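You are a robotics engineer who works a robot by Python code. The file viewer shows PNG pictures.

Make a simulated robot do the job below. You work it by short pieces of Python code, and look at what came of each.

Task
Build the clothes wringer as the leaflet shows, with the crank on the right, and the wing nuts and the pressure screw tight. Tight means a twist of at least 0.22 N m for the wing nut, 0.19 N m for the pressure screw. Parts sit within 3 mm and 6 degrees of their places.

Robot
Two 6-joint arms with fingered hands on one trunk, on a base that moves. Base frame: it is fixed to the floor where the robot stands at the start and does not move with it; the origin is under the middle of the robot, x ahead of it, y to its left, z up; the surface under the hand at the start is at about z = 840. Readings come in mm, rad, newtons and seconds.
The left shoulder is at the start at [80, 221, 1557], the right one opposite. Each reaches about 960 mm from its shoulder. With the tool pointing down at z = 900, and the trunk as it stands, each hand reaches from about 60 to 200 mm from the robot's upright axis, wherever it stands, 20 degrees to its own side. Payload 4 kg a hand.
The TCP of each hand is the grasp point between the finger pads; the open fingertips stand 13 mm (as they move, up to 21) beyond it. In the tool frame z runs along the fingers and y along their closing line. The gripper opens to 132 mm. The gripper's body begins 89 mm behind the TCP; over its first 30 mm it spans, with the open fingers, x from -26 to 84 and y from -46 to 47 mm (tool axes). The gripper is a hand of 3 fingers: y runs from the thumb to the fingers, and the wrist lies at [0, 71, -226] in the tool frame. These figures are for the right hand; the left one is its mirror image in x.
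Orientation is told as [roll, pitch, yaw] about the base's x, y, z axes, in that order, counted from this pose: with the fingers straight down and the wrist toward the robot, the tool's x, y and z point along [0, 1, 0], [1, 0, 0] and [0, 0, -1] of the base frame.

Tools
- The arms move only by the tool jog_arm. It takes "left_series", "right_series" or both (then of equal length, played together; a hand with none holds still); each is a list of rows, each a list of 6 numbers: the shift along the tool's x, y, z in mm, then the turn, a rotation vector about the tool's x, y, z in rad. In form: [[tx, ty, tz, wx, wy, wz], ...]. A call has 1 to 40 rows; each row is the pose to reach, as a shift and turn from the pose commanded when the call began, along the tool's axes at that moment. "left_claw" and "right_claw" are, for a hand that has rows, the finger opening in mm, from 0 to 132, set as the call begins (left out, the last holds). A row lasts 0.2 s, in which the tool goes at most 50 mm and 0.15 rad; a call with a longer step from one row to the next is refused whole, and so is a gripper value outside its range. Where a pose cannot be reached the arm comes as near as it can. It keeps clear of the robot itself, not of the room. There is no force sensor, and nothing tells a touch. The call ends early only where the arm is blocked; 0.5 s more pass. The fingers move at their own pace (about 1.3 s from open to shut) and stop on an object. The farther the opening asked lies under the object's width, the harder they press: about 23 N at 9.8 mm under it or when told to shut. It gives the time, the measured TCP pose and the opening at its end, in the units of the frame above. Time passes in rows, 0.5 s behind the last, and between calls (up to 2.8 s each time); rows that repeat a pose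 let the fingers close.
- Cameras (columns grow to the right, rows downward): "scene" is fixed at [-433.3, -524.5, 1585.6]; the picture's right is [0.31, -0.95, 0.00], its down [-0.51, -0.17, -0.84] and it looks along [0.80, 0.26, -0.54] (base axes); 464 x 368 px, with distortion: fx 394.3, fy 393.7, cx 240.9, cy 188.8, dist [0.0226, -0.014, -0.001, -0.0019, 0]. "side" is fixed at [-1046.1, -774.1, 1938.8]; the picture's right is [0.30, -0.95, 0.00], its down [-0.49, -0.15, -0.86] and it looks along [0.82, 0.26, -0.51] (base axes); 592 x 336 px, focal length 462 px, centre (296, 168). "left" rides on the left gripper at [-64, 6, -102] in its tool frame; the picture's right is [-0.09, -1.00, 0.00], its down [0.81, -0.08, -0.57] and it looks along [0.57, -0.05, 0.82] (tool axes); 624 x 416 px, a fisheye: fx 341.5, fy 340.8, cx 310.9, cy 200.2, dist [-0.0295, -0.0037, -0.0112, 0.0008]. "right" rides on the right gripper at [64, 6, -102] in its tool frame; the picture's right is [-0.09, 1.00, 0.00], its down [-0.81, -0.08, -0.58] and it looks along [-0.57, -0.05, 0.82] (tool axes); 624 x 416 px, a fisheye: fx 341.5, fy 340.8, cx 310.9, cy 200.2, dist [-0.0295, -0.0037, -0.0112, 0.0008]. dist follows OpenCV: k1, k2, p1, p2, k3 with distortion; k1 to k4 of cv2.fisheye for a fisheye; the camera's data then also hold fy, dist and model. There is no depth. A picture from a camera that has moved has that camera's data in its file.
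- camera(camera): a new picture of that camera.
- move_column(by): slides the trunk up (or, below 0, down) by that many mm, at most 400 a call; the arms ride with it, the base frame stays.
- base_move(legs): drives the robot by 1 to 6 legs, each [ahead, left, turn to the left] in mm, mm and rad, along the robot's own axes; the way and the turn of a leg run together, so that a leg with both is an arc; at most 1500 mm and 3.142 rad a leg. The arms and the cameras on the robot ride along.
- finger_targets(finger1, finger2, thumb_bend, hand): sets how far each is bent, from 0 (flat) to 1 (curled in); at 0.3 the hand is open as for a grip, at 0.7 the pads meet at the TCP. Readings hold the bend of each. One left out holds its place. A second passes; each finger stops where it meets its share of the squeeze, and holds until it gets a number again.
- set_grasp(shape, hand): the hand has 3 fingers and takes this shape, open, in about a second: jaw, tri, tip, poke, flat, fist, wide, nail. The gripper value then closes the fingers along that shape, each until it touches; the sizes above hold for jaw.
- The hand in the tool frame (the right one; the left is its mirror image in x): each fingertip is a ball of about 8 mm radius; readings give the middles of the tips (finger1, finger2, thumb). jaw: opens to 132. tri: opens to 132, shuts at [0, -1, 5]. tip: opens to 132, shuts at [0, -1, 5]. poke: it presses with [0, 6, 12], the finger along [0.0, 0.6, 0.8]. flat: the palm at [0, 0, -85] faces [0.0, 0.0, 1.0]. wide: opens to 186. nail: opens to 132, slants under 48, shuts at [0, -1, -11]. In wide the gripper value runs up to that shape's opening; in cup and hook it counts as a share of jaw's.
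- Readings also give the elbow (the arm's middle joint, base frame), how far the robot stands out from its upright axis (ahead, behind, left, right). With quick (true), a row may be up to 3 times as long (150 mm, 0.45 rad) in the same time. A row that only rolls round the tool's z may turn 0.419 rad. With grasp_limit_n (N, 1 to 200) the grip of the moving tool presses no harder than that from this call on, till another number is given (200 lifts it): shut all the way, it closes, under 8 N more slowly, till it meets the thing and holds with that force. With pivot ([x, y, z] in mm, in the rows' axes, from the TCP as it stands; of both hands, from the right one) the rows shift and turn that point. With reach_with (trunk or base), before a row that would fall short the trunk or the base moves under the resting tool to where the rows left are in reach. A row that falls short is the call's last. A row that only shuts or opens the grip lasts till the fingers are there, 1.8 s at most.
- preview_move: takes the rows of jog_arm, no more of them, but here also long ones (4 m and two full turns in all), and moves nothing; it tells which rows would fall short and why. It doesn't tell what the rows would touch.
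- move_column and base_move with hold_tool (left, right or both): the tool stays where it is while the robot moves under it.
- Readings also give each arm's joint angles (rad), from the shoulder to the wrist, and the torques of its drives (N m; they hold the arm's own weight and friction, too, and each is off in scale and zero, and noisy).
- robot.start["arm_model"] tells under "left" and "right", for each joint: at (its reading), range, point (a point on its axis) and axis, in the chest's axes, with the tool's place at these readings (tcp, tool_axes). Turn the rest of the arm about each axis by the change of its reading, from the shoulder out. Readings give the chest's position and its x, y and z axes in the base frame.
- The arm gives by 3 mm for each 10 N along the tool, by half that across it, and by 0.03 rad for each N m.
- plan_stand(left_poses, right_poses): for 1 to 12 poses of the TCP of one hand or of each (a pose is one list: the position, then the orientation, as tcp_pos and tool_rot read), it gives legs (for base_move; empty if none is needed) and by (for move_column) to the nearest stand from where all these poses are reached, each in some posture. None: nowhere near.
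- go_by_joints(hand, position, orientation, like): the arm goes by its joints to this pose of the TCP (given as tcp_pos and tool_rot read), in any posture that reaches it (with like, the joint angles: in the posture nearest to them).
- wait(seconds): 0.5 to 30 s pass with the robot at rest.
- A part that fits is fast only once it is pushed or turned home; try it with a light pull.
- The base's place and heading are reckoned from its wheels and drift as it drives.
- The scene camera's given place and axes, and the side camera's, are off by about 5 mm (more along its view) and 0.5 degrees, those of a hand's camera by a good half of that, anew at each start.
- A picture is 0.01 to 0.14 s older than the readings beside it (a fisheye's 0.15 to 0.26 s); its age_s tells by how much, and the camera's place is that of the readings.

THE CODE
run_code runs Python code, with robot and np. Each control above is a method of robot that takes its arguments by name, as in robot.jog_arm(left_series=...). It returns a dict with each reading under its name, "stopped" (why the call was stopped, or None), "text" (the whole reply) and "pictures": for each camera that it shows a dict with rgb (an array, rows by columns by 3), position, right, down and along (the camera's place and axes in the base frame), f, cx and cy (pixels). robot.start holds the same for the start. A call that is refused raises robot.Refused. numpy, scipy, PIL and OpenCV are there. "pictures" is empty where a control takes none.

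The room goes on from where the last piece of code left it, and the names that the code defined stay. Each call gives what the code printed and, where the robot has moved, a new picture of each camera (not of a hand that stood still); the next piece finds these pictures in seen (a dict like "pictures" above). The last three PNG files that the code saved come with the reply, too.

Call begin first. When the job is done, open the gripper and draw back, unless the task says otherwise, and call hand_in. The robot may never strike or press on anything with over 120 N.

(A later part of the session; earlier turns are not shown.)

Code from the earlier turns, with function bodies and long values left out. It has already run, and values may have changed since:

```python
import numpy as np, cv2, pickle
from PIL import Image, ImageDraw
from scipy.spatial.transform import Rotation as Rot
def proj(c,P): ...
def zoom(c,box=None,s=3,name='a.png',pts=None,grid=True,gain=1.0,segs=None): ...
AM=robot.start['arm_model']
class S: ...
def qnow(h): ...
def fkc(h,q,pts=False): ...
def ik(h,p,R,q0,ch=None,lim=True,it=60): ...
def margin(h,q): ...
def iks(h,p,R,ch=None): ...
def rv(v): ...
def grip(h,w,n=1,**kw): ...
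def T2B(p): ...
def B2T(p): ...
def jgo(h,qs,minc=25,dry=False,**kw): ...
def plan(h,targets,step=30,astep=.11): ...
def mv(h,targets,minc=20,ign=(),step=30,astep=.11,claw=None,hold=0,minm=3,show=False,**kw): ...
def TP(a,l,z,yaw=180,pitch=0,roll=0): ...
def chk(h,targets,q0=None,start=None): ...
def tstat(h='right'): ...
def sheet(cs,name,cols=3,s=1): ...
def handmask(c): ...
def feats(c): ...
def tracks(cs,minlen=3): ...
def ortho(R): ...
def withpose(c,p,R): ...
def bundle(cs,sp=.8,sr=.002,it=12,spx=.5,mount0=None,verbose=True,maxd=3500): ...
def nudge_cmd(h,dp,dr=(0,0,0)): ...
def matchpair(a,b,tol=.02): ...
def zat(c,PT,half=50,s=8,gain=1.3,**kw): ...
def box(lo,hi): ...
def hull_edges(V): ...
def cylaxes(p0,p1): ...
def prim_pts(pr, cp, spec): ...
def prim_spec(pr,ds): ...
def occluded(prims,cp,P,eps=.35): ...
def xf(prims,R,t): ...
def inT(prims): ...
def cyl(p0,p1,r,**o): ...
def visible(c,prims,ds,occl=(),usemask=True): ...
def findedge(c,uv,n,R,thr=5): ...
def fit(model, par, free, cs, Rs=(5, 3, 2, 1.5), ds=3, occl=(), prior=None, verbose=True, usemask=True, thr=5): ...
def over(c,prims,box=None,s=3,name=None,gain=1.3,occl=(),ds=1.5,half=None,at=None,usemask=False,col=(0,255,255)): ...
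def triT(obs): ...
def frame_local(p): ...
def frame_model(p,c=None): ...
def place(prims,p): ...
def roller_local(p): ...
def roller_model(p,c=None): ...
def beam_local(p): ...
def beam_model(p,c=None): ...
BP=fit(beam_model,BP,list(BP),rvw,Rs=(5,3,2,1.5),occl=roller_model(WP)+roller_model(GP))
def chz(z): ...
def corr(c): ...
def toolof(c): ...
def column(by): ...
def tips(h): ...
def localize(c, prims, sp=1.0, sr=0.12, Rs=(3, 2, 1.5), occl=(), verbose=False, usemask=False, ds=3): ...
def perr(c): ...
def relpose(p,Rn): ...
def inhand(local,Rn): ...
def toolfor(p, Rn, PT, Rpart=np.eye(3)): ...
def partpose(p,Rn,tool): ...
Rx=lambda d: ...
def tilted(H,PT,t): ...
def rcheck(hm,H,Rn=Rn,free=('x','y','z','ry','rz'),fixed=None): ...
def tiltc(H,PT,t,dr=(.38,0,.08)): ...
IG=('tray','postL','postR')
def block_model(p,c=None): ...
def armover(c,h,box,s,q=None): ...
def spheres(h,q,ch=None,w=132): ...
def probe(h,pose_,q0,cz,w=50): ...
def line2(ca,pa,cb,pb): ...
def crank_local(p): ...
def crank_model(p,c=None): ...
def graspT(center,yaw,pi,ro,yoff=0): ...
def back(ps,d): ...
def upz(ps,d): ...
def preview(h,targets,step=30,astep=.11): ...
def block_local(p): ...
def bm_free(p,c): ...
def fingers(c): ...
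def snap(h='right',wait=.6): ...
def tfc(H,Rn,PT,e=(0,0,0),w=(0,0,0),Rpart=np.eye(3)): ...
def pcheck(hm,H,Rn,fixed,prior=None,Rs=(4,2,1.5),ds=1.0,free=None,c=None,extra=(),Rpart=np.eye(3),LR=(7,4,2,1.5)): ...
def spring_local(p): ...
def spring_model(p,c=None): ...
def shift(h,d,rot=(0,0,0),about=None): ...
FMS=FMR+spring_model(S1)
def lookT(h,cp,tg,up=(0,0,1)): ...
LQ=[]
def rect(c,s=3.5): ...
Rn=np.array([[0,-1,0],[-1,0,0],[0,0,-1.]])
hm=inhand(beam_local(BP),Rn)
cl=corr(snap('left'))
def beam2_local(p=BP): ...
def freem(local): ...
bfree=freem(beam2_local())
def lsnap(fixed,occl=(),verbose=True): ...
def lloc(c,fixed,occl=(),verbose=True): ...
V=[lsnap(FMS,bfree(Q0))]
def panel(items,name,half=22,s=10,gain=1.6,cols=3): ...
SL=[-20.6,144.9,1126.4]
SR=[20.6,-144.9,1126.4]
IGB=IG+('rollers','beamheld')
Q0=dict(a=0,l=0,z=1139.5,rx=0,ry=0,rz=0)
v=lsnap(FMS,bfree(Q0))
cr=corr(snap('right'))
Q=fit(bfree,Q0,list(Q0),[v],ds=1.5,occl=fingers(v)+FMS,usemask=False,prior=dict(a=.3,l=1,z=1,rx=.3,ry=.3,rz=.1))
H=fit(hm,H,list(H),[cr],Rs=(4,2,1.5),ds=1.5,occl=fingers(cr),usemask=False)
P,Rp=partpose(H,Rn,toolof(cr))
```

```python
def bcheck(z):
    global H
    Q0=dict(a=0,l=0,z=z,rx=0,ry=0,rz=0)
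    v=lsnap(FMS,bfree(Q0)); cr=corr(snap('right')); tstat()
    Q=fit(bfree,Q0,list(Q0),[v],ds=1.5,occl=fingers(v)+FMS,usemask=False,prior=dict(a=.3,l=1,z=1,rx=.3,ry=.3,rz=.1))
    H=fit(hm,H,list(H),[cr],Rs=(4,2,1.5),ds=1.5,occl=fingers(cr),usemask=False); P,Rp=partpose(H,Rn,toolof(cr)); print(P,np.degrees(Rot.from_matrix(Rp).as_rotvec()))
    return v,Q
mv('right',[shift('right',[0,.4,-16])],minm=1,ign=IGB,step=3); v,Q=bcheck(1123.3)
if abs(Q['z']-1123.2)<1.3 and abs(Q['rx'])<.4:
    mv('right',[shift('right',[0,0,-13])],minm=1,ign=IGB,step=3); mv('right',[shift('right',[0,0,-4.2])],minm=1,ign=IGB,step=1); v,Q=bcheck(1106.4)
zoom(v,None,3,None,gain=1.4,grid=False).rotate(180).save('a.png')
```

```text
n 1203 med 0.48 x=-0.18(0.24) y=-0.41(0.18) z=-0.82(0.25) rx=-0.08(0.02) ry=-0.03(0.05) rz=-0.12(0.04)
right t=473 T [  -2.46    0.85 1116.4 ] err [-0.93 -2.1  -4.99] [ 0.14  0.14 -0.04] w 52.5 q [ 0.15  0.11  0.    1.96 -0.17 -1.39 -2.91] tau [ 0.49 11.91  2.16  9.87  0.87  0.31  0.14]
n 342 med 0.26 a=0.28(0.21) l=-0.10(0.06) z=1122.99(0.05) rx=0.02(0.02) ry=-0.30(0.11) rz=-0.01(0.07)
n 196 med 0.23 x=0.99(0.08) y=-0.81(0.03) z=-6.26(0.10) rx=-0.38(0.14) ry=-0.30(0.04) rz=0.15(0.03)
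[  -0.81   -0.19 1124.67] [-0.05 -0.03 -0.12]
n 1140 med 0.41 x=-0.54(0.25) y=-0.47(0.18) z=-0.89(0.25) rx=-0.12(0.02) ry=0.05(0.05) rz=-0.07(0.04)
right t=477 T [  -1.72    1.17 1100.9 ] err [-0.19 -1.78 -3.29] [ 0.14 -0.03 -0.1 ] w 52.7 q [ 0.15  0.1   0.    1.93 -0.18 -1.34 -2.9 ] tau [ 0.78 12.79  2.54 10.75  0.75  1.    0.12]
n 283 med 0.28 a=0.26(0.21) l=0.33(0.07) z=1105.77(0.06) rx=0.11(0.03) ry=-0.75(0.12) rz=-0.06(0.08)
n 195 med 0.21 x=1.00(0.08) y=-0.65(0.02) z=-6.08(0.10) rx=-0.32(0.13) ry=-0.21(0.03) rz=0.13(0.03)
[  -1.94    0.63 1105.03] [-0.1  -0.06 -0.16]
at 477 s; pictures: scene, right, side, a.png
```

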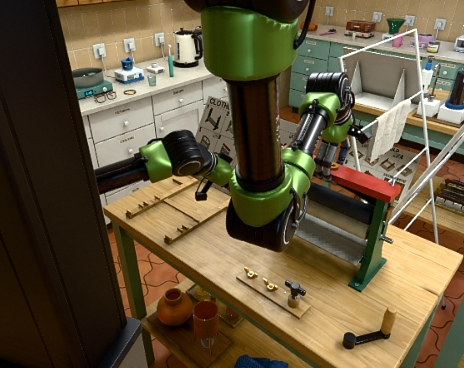

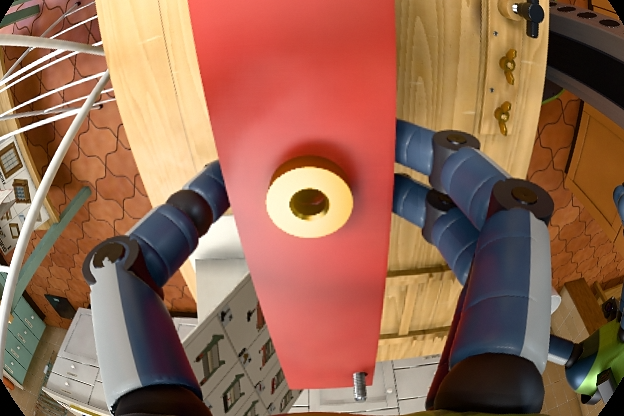

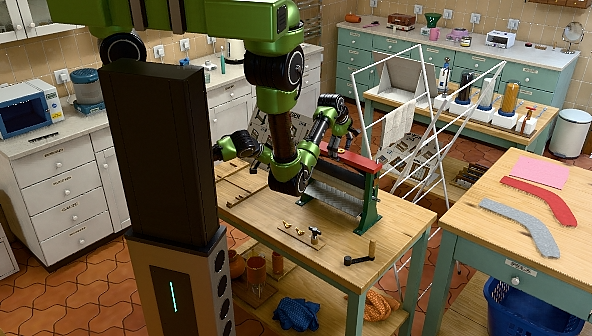

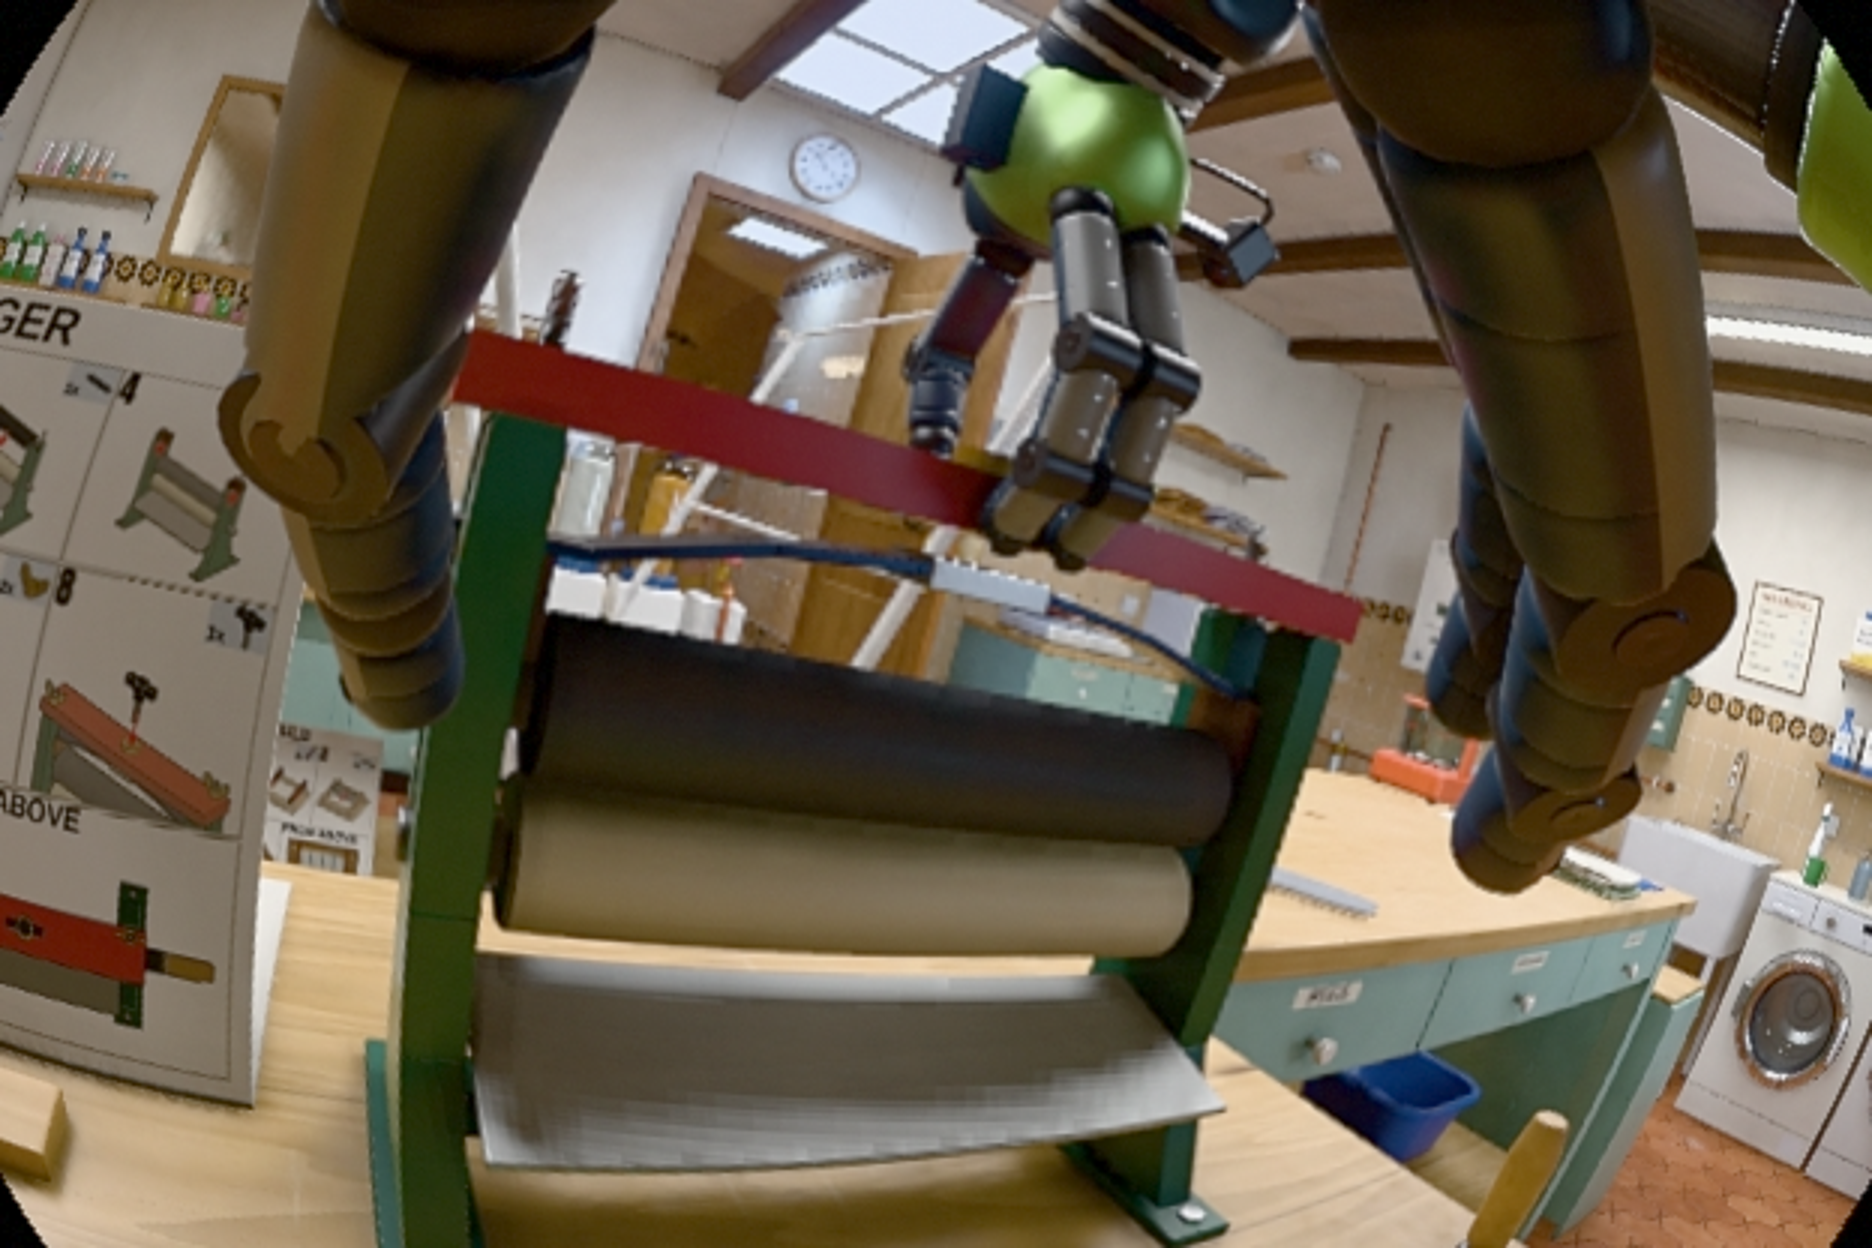

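```python
mv('right',[shift('right',[0,0,-.6])],minm=1,ign=IGB)
grip('right',62,2); grip('right',80,2)
mv('right',[shift('right',[0,0,50])],minm=1,ign=IGB,step=10)
BF=dict(a=0,l=0,z=1106.2,rx=0,ry=0,rz=0)
v=lsnap(FMS,bfree(BF)); cr=corr(snap('right')); tstat()
fit(bfree,BF,list(BF),[v],ds=1.5,occl=fingers(v)+FMS,usemask=False,prior=dict(a=.3,l=1,z=1,rx=.3,ry=.3,rz=.1))
Q=fit(bfree,BF,list(BF),[cr],ds=1.5,occl=fingers(cr)+FMS,usemask=False,prior=dict(a=1,l=1,z=1,rx=.3,ry=.3,rz=.1))
FMB=FMS+bfree(BF)
S.obs.pop('beamheld'); S.obs['beam']=([-29,-165,1088],[29,165,1106]); S.obs['parts']=([-275,275,839],[-2,615,865])
over(cr,FMB,s=3,name='a.png',occl=fingers(cr))
```

```text
width 60.6 bend [0.52, 0.52, 0.51]
width 78.8 bend [0.46, 0.46, 0.46]
n 1211 med 0.49 x=0.04(0.22) y=-0.37(0.17) z=-0.20(0.25) rx=0.04(0.02) ry=-0.03(0.05) rz=-0.16(0.04)
right t=482 T [  -2.8    1.9 1150.9] err [-1.27 -1.05 -2.69] [ 0.14 -0.03  0.02] w 78.8 q [ 0.14  0.15  0.    2.02 -0.17 -1.48 -2.93] tau [ 2.   12.22  2.29  9.23  0.29  0.9  -0.08]
n 316 med 0.2 a=-0.03(0.21) l=0.30(0.07) z=1105.43(0.05) rx=-0.29(0.02) ry=-0.15(0.11) rz=-0.01(0.07)
n 188 med 0.2 a=0.05(0.03) l=0.65(0.10) z=1106.47(0.20) rx=0.01(0.06) ry=0.10(0.17) rz=-0.15(0.03)
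at 482 s; pictures: scene, right, side, a.png
```

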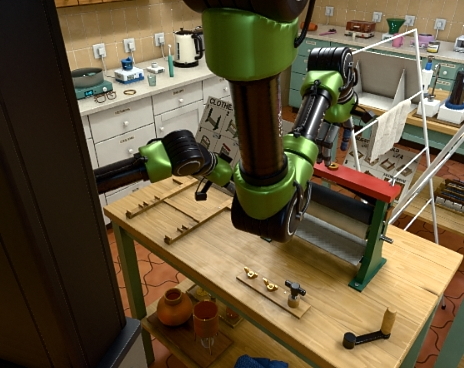

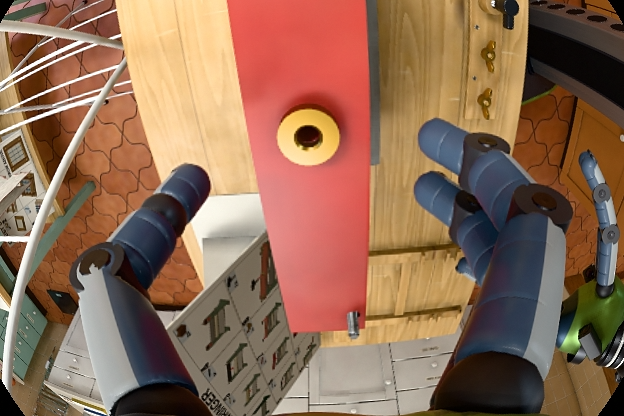

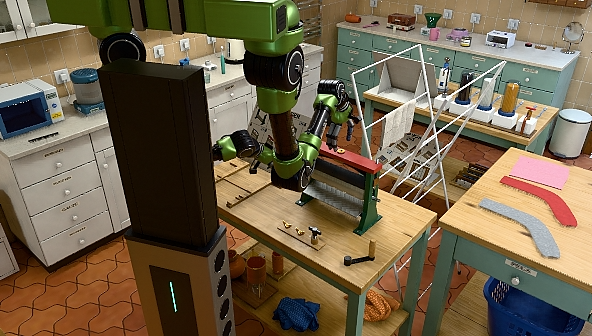

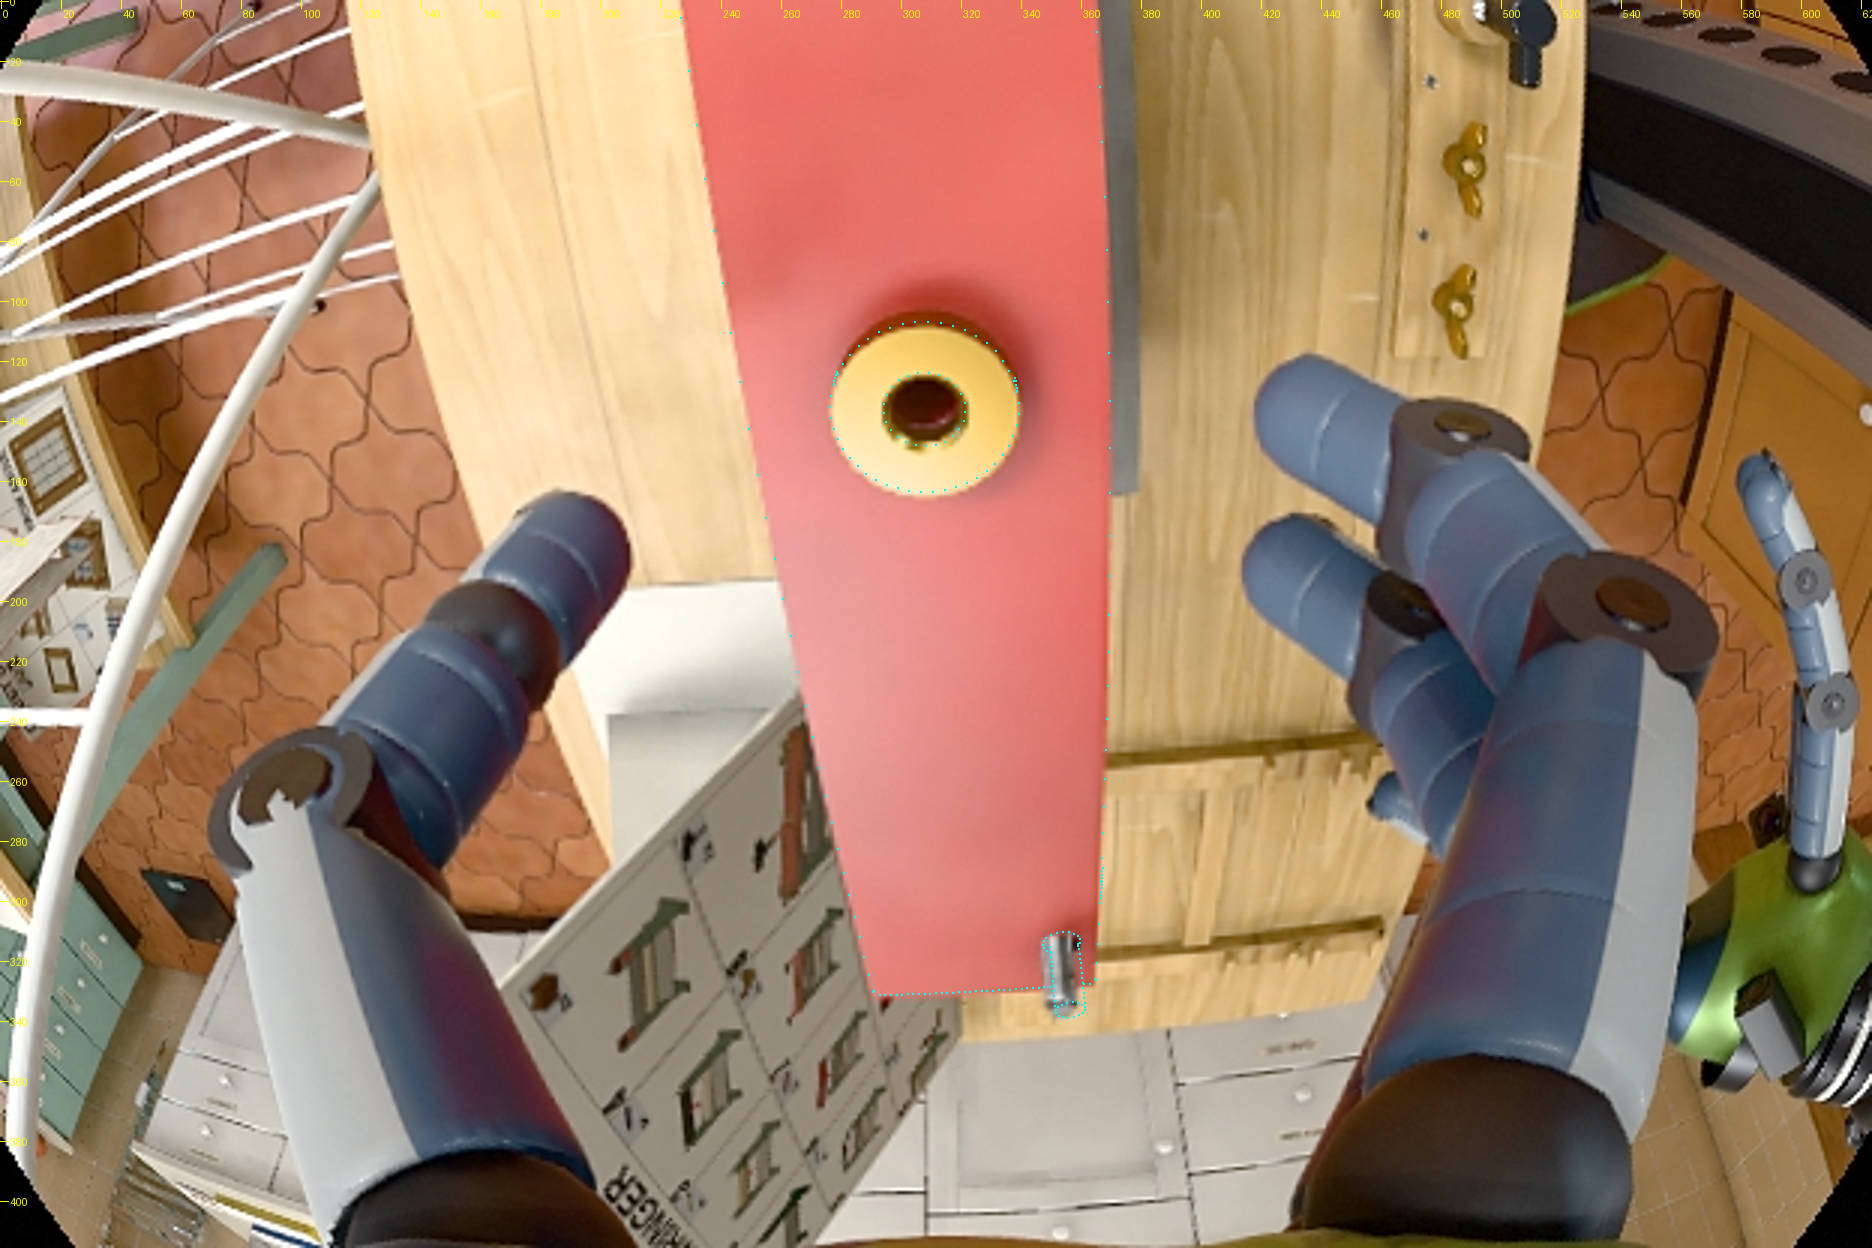

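```python
for h in ('right','left'):
    m=AM[h]; print(h,'range',np.round(m['range'],2).tolist())
p,R,P,AX=fkc('right',qnow('right'),True); print('j7 axis in tool',R.T@AX[6],'j7 point',R.T@(P[6]-p),'j6 point',R.T@(P[5]-p),'j5',R.T@(P[4]-p))
print(np.round(AM['right']['point']),np.round(AM['right']['axis'],2),AM['right']['at'])
def yawrange(h,pt,pitch=0,roll=0,ch=None,yaws=np.arange(-180,180,10),mm=.05):
    # continuous yaw intervals (deg) reachable for a grasp centred at pt
    out=[]; seen_=[]
    for y0 in (120,-120,0,60,-60,165,-165):
        for q in iks(h,*graspT(pt,y0,pitch,roll),ch):
            if margin(h,q)<mm: continue
            if any(a<=y0+k<=b and np.abs(Q[int(round((y0+k-a)/5))]-q).max()<.1 for a,b,Q in seen_ for k in (-360,0,360)): continue
            Q=[q]; lo=hi=y0
            for d in (1,-1):
                qq=q; y=y0
                while abs(y-y0)<400:
                    q2,e1,e2=ik(h,*graspT(pt,y+5*d,pitch,roll),qq,ch,lim=False)
                    if e1>1 or e2>.01 or margin(h,q2)<mm or np.abs(q2-qq).max()>.35: break
                    y+=5*d; qq=q2
                    if d>0: Q.append(q2); hi=y
                    else: Q.insert(0,q2); lo=y
            seen_.append((lo,hi,Q))
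    return seen_
import time; t0=time.time()
for nm,pt in (('L',[-20.6,144.9,1135]),('C',[0,0,1150]),('R',[20.6,-144.9,1135]),('nut1',[-225,11,862]),('nut2',[-225,81,862]),('screw',[-225,-60,900])):
    for h in ('right','left'):
        print(nm,h,[(a,b,np.round(Q[len(Q)//2],1).tolist()) for a,b,Q in yawrange(h,pt)],round(time.time()-t0))
```

```text
right range [[-1.87, 1.87], [-1.15, 2.16], [0.0, 0.0], [0.03, 2.57], [-2.86, 2.86], [-2.01, 2.01], [-3.0, 3.0]]
left range [[-1.87, 1.87], [-1.15, 2.16], [0.0, 0.0], [0.03, 2.57], [-2.86, 2.86], [-2.01, 2.01], [-3.0, 3.0]]
j7 axis in tool [ 0.   -0.64  0.77] j7 point [  -0.05   25.72 -171.95] j6 point [  -0.07   70.72 -225.6 ] j5 [ 48.76 257.66 -96.24]
[[  74. -221.  104.]
 [  74. -221.    0.]
 [ 142. -206.  -88.]
 [ 330. -164. -271.]
 [ 426. -142. -332.]
 [ 647.  -93. -384.]
 [ 602.  -93. -438.]] [[ 0.    0.   -1.  ]
 [ 0.22 -0.98  0.  ]
 [ 0.    0.    0.  ]
 [ 0.22 -0.98  0.  ]
 [ 0.95  0.21 -0.22]
 [ 0.18 -0.97 -0.15]
 [-0.64  0.   -0.77]] [-0.22131, 0.66235, 0.0, 0.68103, 0.15691, -2.02231, 0.23981]
L right [(-140, -65, [0.0, 0.3, 0.0, 1.8, 0.6, -1.6, 2.3]), (-120, -65, [0.0, 0.3, 0.0, 1.7, -2.5, 1.7, -1.0]), (125, 195, [-0.2, 0.3, 0.0, 1.8, -0.6, -1.6, -2.3]), (125, 180, [-0.2, 0.3, 0.0, 1.8, 2.5, 1.7, 0.9])] 13
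L left [(35, 155, [-0.5, 0.7, 0.0, 1.1, 0.7, -1.6, 1.9]), (35, 140, [-0.5, 0.7, 0.0, 1.0, -2.4, 1.6, -1.3]), (-180, -65, [-0.8, 0.7, 0.0, 1.0, -0.7, -1.6, -1.8]), (-165, -65, [-0.8, 0.8, 0.0, 1.0, 2.4, 1.7, 1.4]), (-180, -60, [-0.8, 0.7, 0.0, 1.0, -0.7, -1.6, -1.8]), (-60, -60, [-0.7, 1.2, 0.0, 0.1, -0.5, -1.9, -0.7])] 27
C right [(115, 180, [0.1, 0.2, 0.0, 1.9, -0.5, -1.6, -2.5]), (115, 165, [0.1, 0.2, 0.0, 1.9, 2.5, 1.7, 0.8]), (-155, -90, [0.3, 0.2, 0.0, 1.9, 0.6, -1.7, 2.4]), (-140, -90, [0.3, 0.2, 0.0, 1.9, -2.5, 1.7, -0.8])] 41
C left [(80, 145, [-0.8, 0.9, 0.0, 0.9, 0.5, -1.2, 2.3]), (80, 130, [-0.8, 0.9, 0.0, 0.8, -2.6, 1.3, -1.0]), (165, 230, [-0.9, 0.9, 0.0, 0.8, -0.5, -1.3, -2.2]), (-180, -130, [-0.9, 0.9, 0.0, 0.8, 2.6, 1.3, 1.0])] 55
R right [(95, 160, [0.4, 0.2, 0.0, 1.9, -0.5, -1.6, -2.4]), (95, 145, [0.4, 0.3, 0.0, 1.8, 2.5, 1.7, 0.9]), (-170, -105, [0.6, 0.2, 0.0, 1.8, 0.6, -1.7, 2.3]), (-155, -105, [0.6, 0.3, 0.0, 1.8, -2.5, 1.7, -0.9])] 70
R left [] 87
nut1 right [(65, 200, [-0.3, -0.3, 0.0, 1.6, -0.7, -1.3, -1.5]), (65, 190, [-0.3, -0.3, 0.0, 1.6, 2.4, 1.4, 1.7]), (-145, -15, [0.2, -0.3, 0.0, 1.6, 0.7, -1.4, 1.4]), (-140, -15, [0.2, -0.3, 0.0, 1.6, -2.4, 1.4, -1.8])] 99
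nut1 left [(40, 135, [-0.9, 0.3, 0.0, 0.9, 0.7, -1.0, 1.7]), (40, 125, [-0.9, 0.4, 0.0, 0.9, -2.4, 1.1, -1.5]), (-205, -110, [-1.2, 0.4, 0.0, 0.9, -0.7, -1.1, -1.6]), (-200, -110, [-1.2, 0.4, 0.0, 0.9, 2.4, 1.1, 1.5])] 115
nut2 right [(75, 210, [-0.5, -0.2, 0.0, 1.5, -0.7, -1.4, -1.5]), (75, 200, [-0.5, -0.2, 0.0, 1.5, 2.4, 1.4, 1.7]), (-135, 0, [-0.0, -0.2, 0.0, 1.5, 0.7, -1.4, 1.4]), (-125, 0, [-0.0, -0.2, 0.0, 1.5, -2.4, 1.5, -1.8])] 126
nut2 left [(5, 145, [-0.7, 0.3, 0.0, 1.0, 0.7, -1.3, 1.4]), (10, 135, [-0.8, 0.3, 0.0, 1.0, -2.4, 1.3, -1.7]), (-200, -60, [-1.1, 0.3, 0.0, 1.0, -0.7, -1.3, -1.4]), (-190, -65, [-1.1, 0.3, 0.0, 0.9, 2.4, 1.3, 1.8]), (-200, -60, [-1.1, 0.3, 0.0, 1.0, -0.7, -1.3, -1.4])] 140
screw right [(65, 185, [-0.1, -0.4, 0.0, 1.8, -0.7, -1.4, -1.6]), (65, 175, [-0.1, -0.4, 0.0, 1.8, 2.4, 1.4, 1.6]), (-160, -45, [0.5, -0.4, 0.0, 1.8, 0.7, -1.4, 1.5]), (-155, -45, [0.5, -0.4, 0.0, 1.8, -2.4, 1.4, -1.6])] 152
screw left [(45, 130, [-1.0, 0.4, 0.0, 0.9, 0.7, -1.0, 1.9]), (45, 120, [-1.0, 0.4, 0.0, 0.9, -2.4, 1.0, -1.3]), (145, 235, [-1.2, 0.4, 0.0, 0.9, -0.7, -1.0, -1.8]), (160, 235, [-1.2, 0.5, 0.0, 0.8, 2.4, 1.1, 1.5])] 167
at 482 s; pictures: none, as the robot has not moved
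```

```python
jgo('left',[LQ[3],LQ[1]])
path=[TP(-60,0,1165,175),TP(-130,10,1130,170),TP(-190,20,1000,170),TP(-225,46,940,175)]
chk('right',path); preview('right',path)
```

```text
{'table': 155, 'parts': 147, 'postL': 88, 'postR': 239, 'tray': 111, 'rollers': 90, 'rack': 308, 'screw': 173, 'nuts': 174, 'crank': 327, 'table2': 627, 'beam': 92, 'leaf': 135, 'other': 111, 'lim': 44}
[ -60.   -0. 1165.] [ 0.09  0.05  0.    2.18 -0.26 -1.58 -2.83] lim 12 beam 40
[-130.   10. 1130.] [-0.04 -0.15  0.    2.28 -0.38 -1.54 -2.63] lim 23 beam 34
[-190.   20. 1000.] [-0.18 -0.37  0.    2.07 -0.49 -1.2  -2.32] lim 31 beam 43
[-225.   46.  940.] [-0.34 -0.4   0.    1.92 -0.57 -1.08 -2.15] lim 54 nuts 62
every row is in reach
at 487 s; pictures: scene, left, side
```

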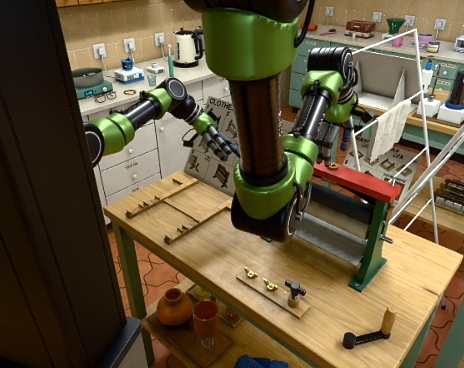

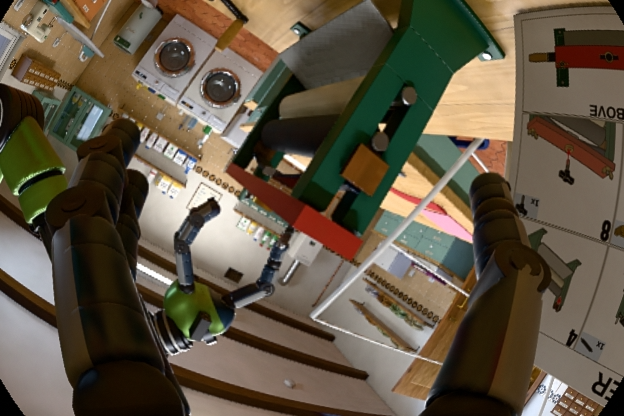

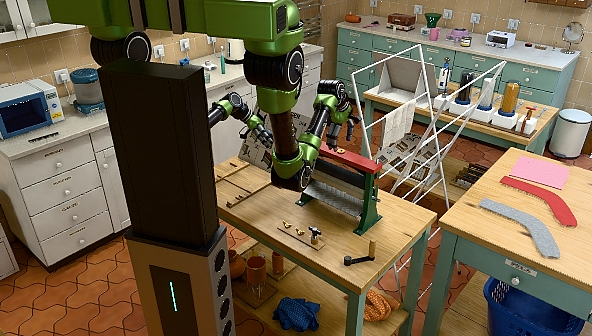

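```python
mv('right',path,claw=60)
NV=[]
for t in [TP(-225,-60,935,175),TP(-225,11,900,178),TP(-225,81,892,180),TP(-225,81,892,135),TP(-225,81,892,90),TP(-225,11,892,90),TP(-225,-60,930,90)]:
    if len(NV)==0: mv('right',[TP(-225,20,940,175)])
    if len(NV)==1: mv('right',[TP(-225,11,935,178)])
    if len(NV)==6: mv('right',[TP(-225,11,930,90)])
    mv('right',[t],minc=10); c=corr(snap()); NV.append(c); perr(c)
ims=[]
for c,pt in zip(NV,[(-225,-60,890),(-225,11,858),(-225,81,858),(-225,81,858),(-225,81,858),(-225,11,858),(-225,-60,890)]):
    u,v=np.round(proj(c,T2B(pt))[0]).astype(int); ims.append(zoom(c,(u-80,v-80,u+80,v+80),4,None,gain=1.1))
def grid_(ims,name,cols=3):
    w_=max(i.size[0] for i in ims); h_=max(i.size[1] for i in ims); rows=(len(ims)+cols-1)//cols; out=Image.new('RGB',(w_*cols,h_*rows))
    for i,im in enumerate(ims): out.paste(im,((i%cols)*w_,(i//cols)*h_))
    out.save(name)
grid_(ims[1:6],'a.png'); grid_([ims[0],ims[6]],'b.png',2)
```

```text
tool T [-223.51  -58.22  931.65] minus cmd [ 1.49  1.78 -3.35] [ 0.16 -0.14 -0.33]
tool T [-224.31   11.66  896.25] minus cmd [ 0.69  0.66 -3.75] [-0.08 -0.01 -0.28]
tool T [-223.78   82.18  888.63] minus cmd [ 1.22  1.18 -3.37] [-0.29 -0.03 -0.22]
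tool T [-224.55   80.74  888.28] minus cmd [ 0.45 -0.26 -3.72] [-0.01 -0.17 -0.27]
Traceback (most recent call last):
  File "code119", line 7, in <module>
    mv('right',[t],minc=10); c=corr(snap()); NV.append(c); perr(c)
    ~~^^^^^^^^^^^^^^^^^^^^^
Exception: too close {'nuts': 7}
at 501 s; pictures: scene, right, side
```

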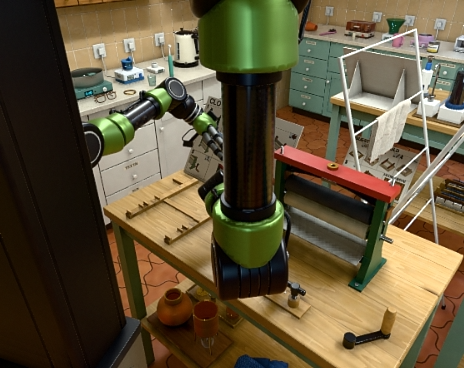

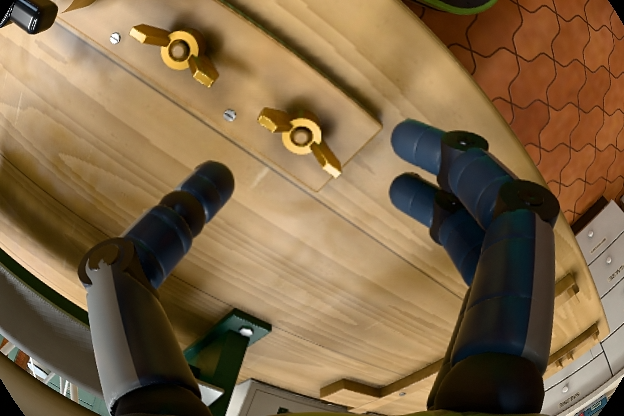

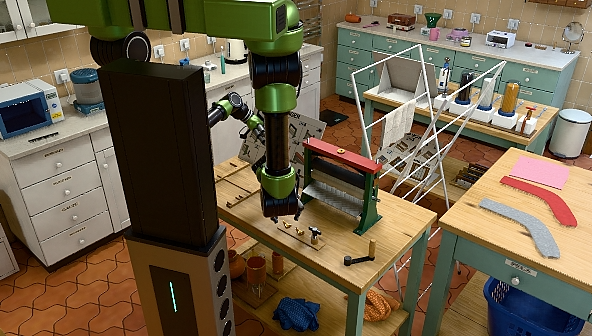

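```python
for t in [[TP(-225,81,902,135),TP(-225,81,902,90)],[TP(-235,60,905,90,0,-25)],[TP(-225,11,940,90),TP(-235,-50,940,90,0,-20)]]:
    try:
        mv('right',t,minc=8,show=True); c=corr(snap()); NV.append(c); perr(c)
    except Exception as ex: print(ex)
ims=[]
def crop(c,pt,half=80,s=4,gain=1.1,**kw):
    u,v=np.round(proj(c,T2B(pt))[0]).astype(int); return zoom(c,(u-half,v-half,u+half,v+half),s,None,gain=gain,**kw)
def grid_(ims,name,cols=3):
    w_=max(i.size[0] for i in ims); h_=max(i.size[1] for i in ims); rows=(len(ims)+cols-1)//cols; out=Image.new('RGB',(w_*cols,h_*rows))
    for i,im in enumerate(ims): out.paste(im,((i%cols)*w_,(i//cols)*h_))
    out.save(name)
grid_([crop(NV[1],(-225,11,858),60,5)]+[crop(c,(-225,81,858),60,5) for c in NV[1:6]],'a.png'); grid_([crop(c,(-225,-60,885),90,5) for c in (NV[0],NV[-1])],'b.png',2)
```

```text
{'table': 48, 'parts': 134, 'postL': 132, 'postR': 210, 'tray': 96, 'rollers': 141, 'rack': 454, 'screw': 44, 'nuts': 16, 'crank': 254, 'table2': 559, 'beam': 137, 'leaf': 248, 'other': 47, 'lim': 5}
tool T [-223.74   80.65  899.47] minus cmd [ 1.26 -0.35 -2.53] [-0.02 -0.2  -0.27]
{'table': 47, 'parts': 139, 'postL': 160, 'postR': 233, 'tray': 136, 'rollers': 169, 'rack': 482, 'screw': 30, 'nuts': 15, 'crank': 241, 'table2': 582, 'beam': 163, 'leaf': 252, 'other': 69, 'lim': 8}
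tool T [-234.54   59.35  900.98] minus cmd [ 0.46 -0.65 -4.02] [-0.01  0.13 -0.33]
{'table': 57, 'parts': 167, 'postL': 143, 'postR': 194, 'tray': 134, 'rollers': 153, 'rack': 454, 'screw': 18, 'nuts': 24, 'crank': 146, 'table2': 533, 'beam': 144, 'leaf': 270, 'other': 109, 'lim': 3}
tool T [-235.37  -50.84  937.94] minus cmd [-0.37 -0.84 -2.06] [ 0.07 -0.01 -0.3 ]
at 508 s; pictures: scene, right, side, a.png, b.png
```

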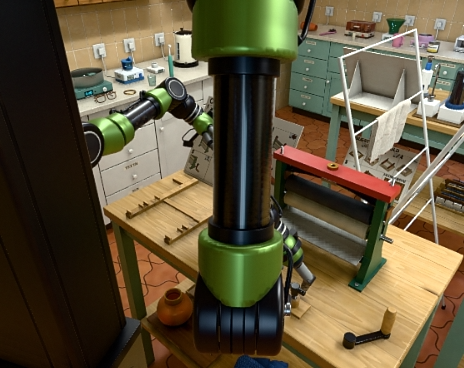

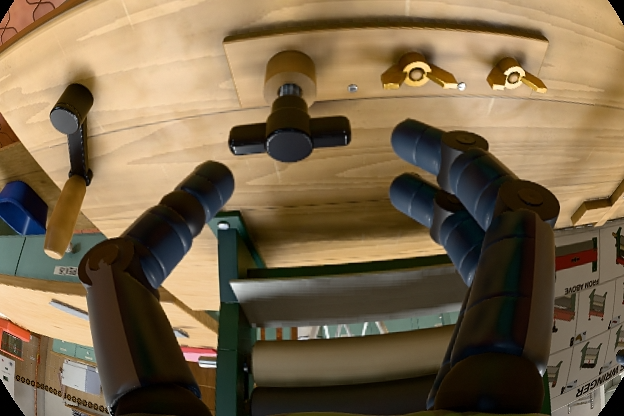

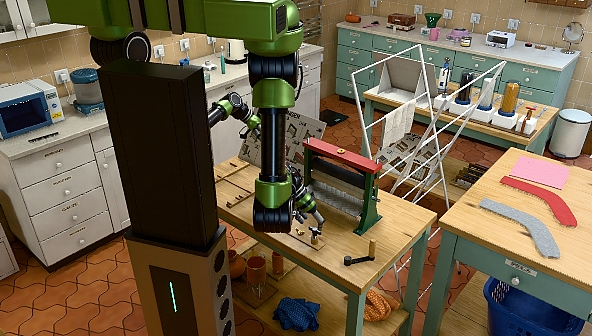

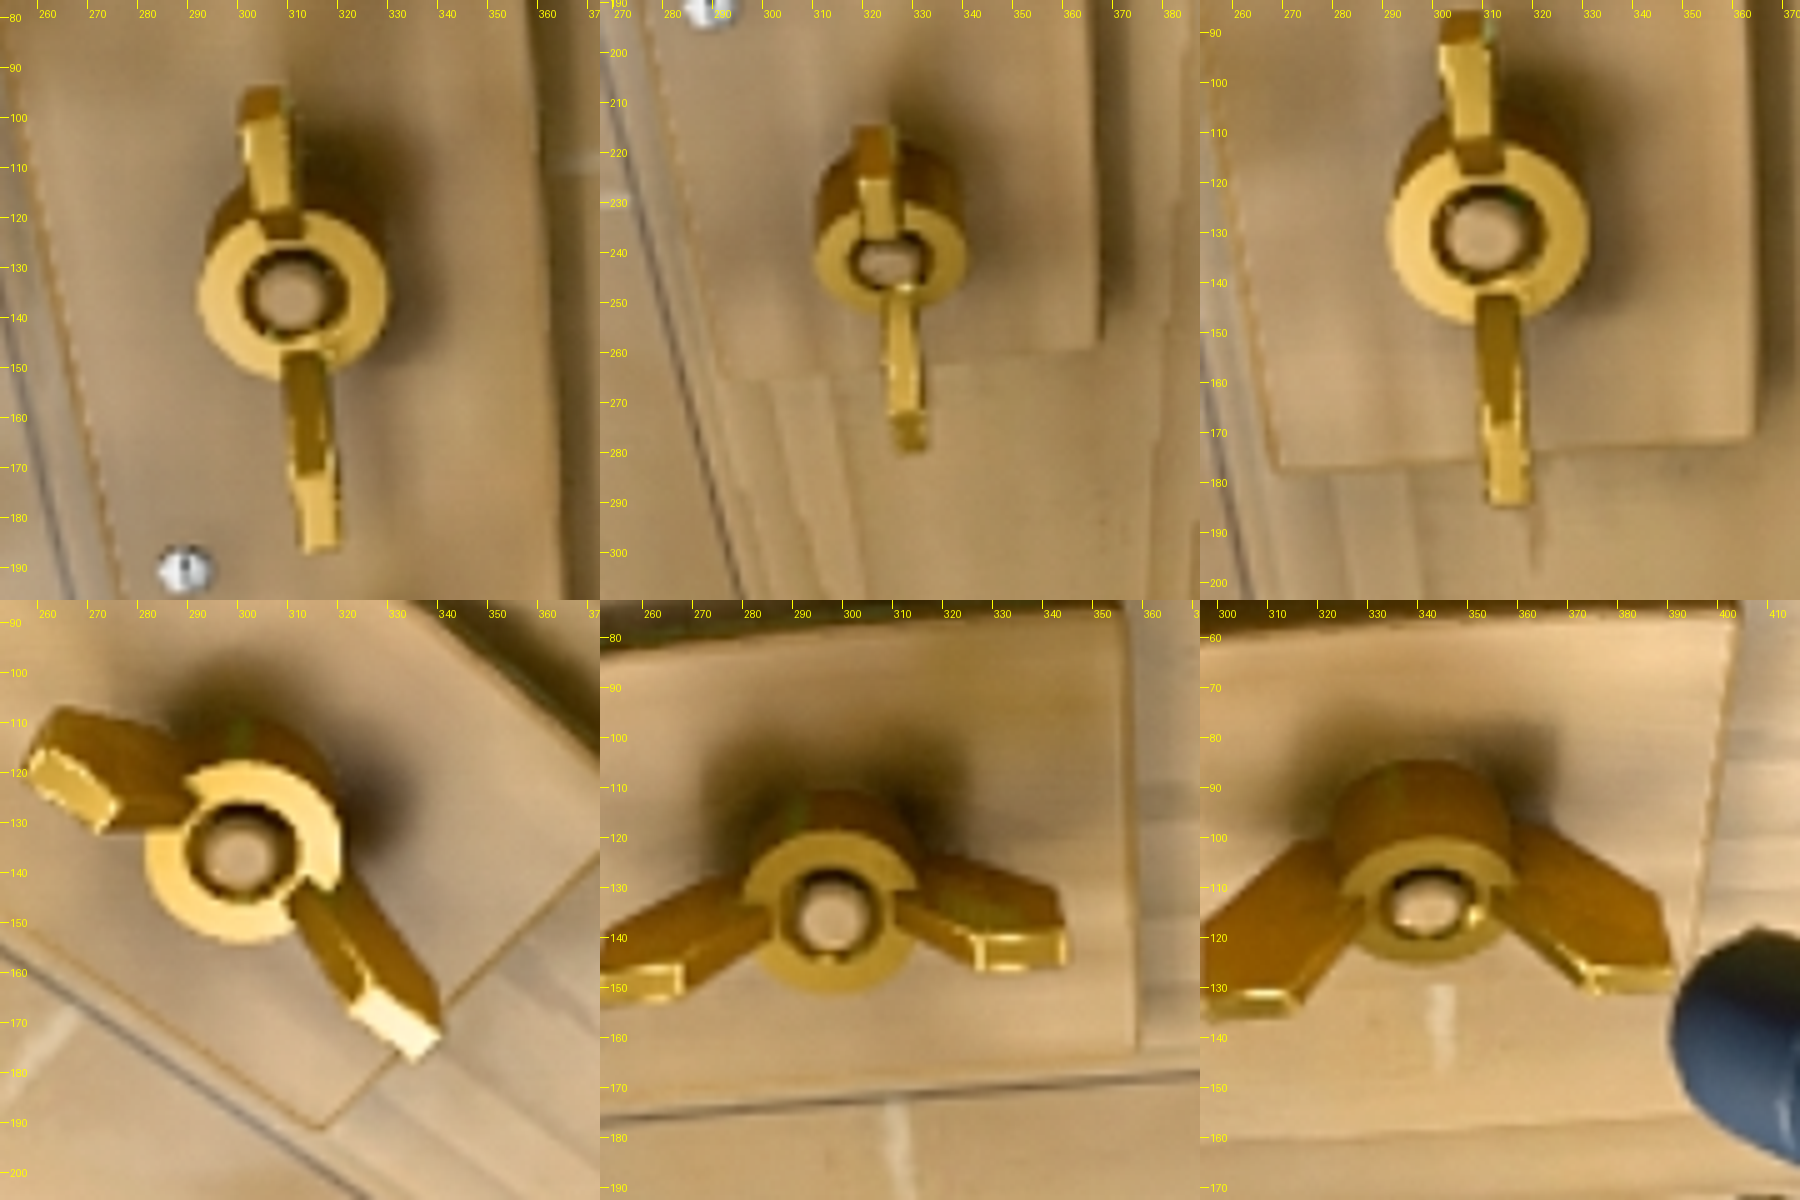

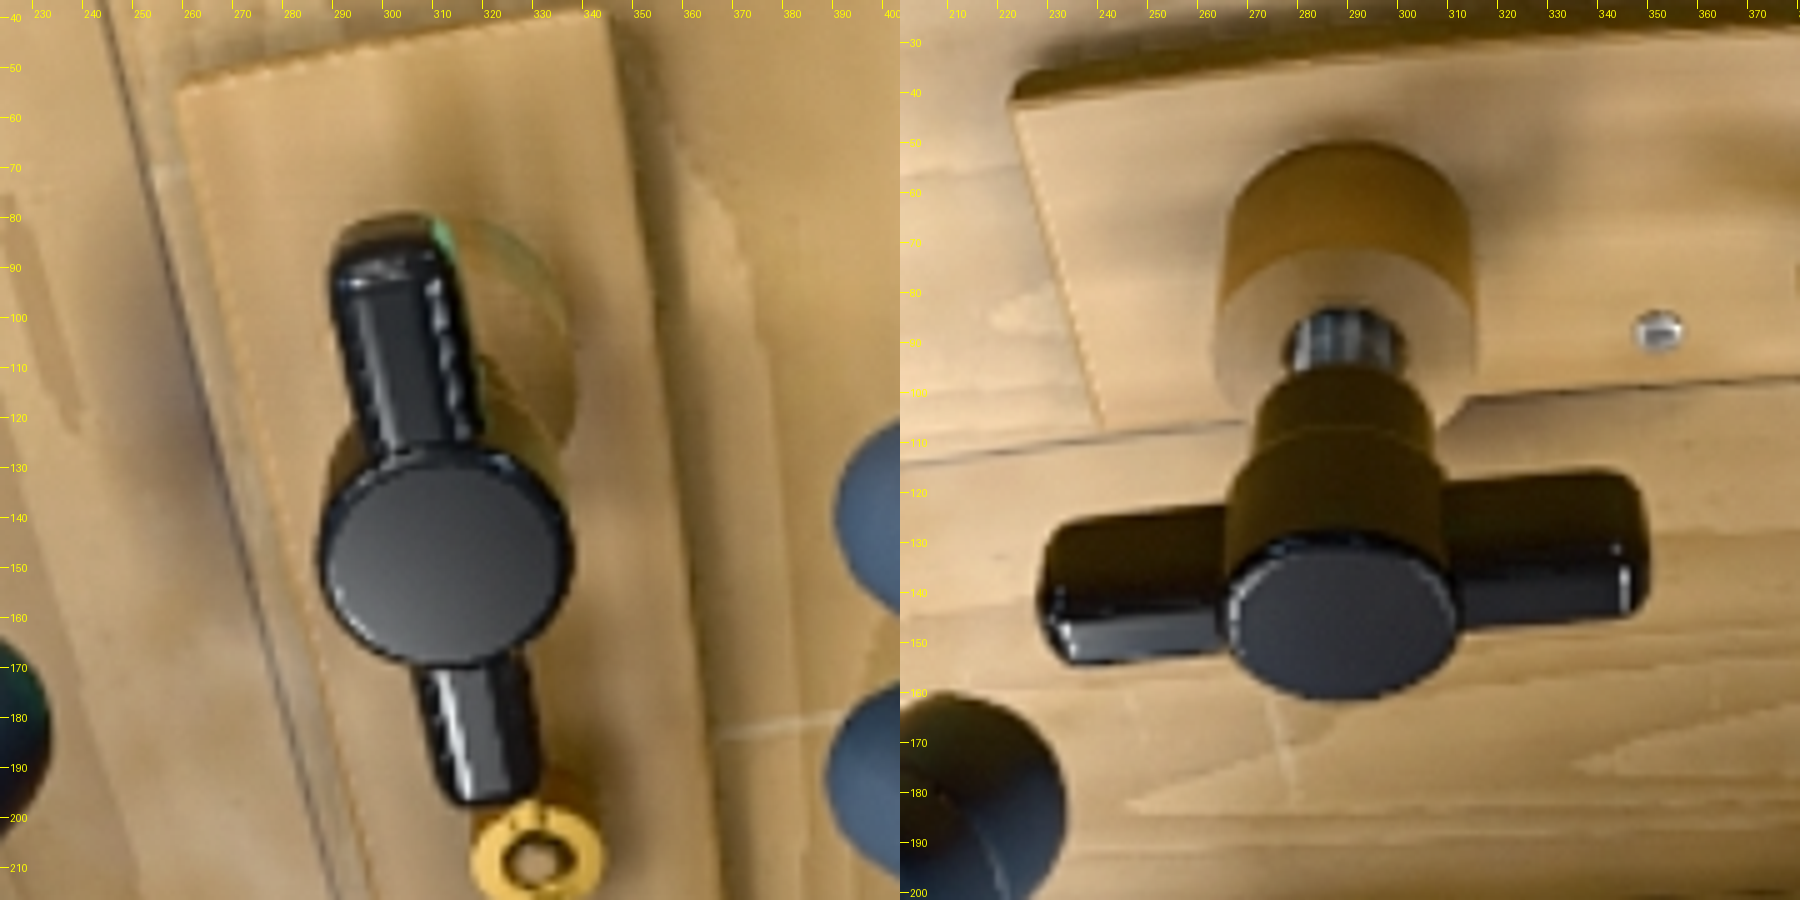

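```python
def nut_local(p):
    pr=[cyl([0,0,0],[0,0,p['h']],p['R']),cyl([0,0,p['h']-1],[0,0,p['h']],p['ri'],rims=(1,),sil=False,hollow=True)]
    prof=[(p['r0'],p['h']),(p['r0'],p['z0']),(p['r1'],p['z1']),(p['r2'],p['zt']),(p['r3'],p['zt'])]
    for s in (1,-1):
        V=np.array([[x,s*r,z] for x in (-p['t'],p['t']) for r,z in prof],float)
        ed=[(i,(i+1)%5) for i in range(1,5)]+[(5+i,5+(i+1)%5) for i in range(1,5)]+[(i,i+5) for i in (0,2,3,4)]
        pr.append(('poly',V,{'edges':ed}))
    return pr
def nut_model(p,c=None): return inT(place(nut_local(p),p))
NP=dict(a=-225,l=81,z=843.3,yaw=0,h=12,R=8.5,ri=4.7,r0=5.5,z0=2,r1=19,z1=14,r2=20.5,r3=13,zt=23,t=2)
vs=NV[1:6]
NP=fit(nut_model,NP,['a','l','z','yaw'],vs,Rs=(6,4),ds=1,usemask=False)
NP=fit(nut_model,NP,list(NP),vs,Rs=(5,3,2,1.5,1.5),ds=.7,usemask=False,prior={k:2 for k in NP})
grid_([over(c,nut_model(NP),s=5,at=T2B([-225,81,858]),half=60,gain=1.1,ds=.7) for c in vs],'a.png')
```

```text
n 1263 med 1.12 a=-224.17(0.02) l=81.28(0.02) z=841.80(0.05) yaw=0.56(0.07)
n 1352 med 0.45 a=-223.91(0.02) l=81.74(0.03) z=840.93(0.15) yaw=0.15(0.07) h=10.64(0.16) R=9.13(0.03) ri=4.67(0.04) r0=5.20(0.07) z0=5.40(0.29) r1=17.80(0.12) z1=15.68(0.25) r2=19.31(0.06) r3=13.94(0.05) zt=22.69(0.16) t=1.66(0.02)
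at 508 s; pictures: a.png
```

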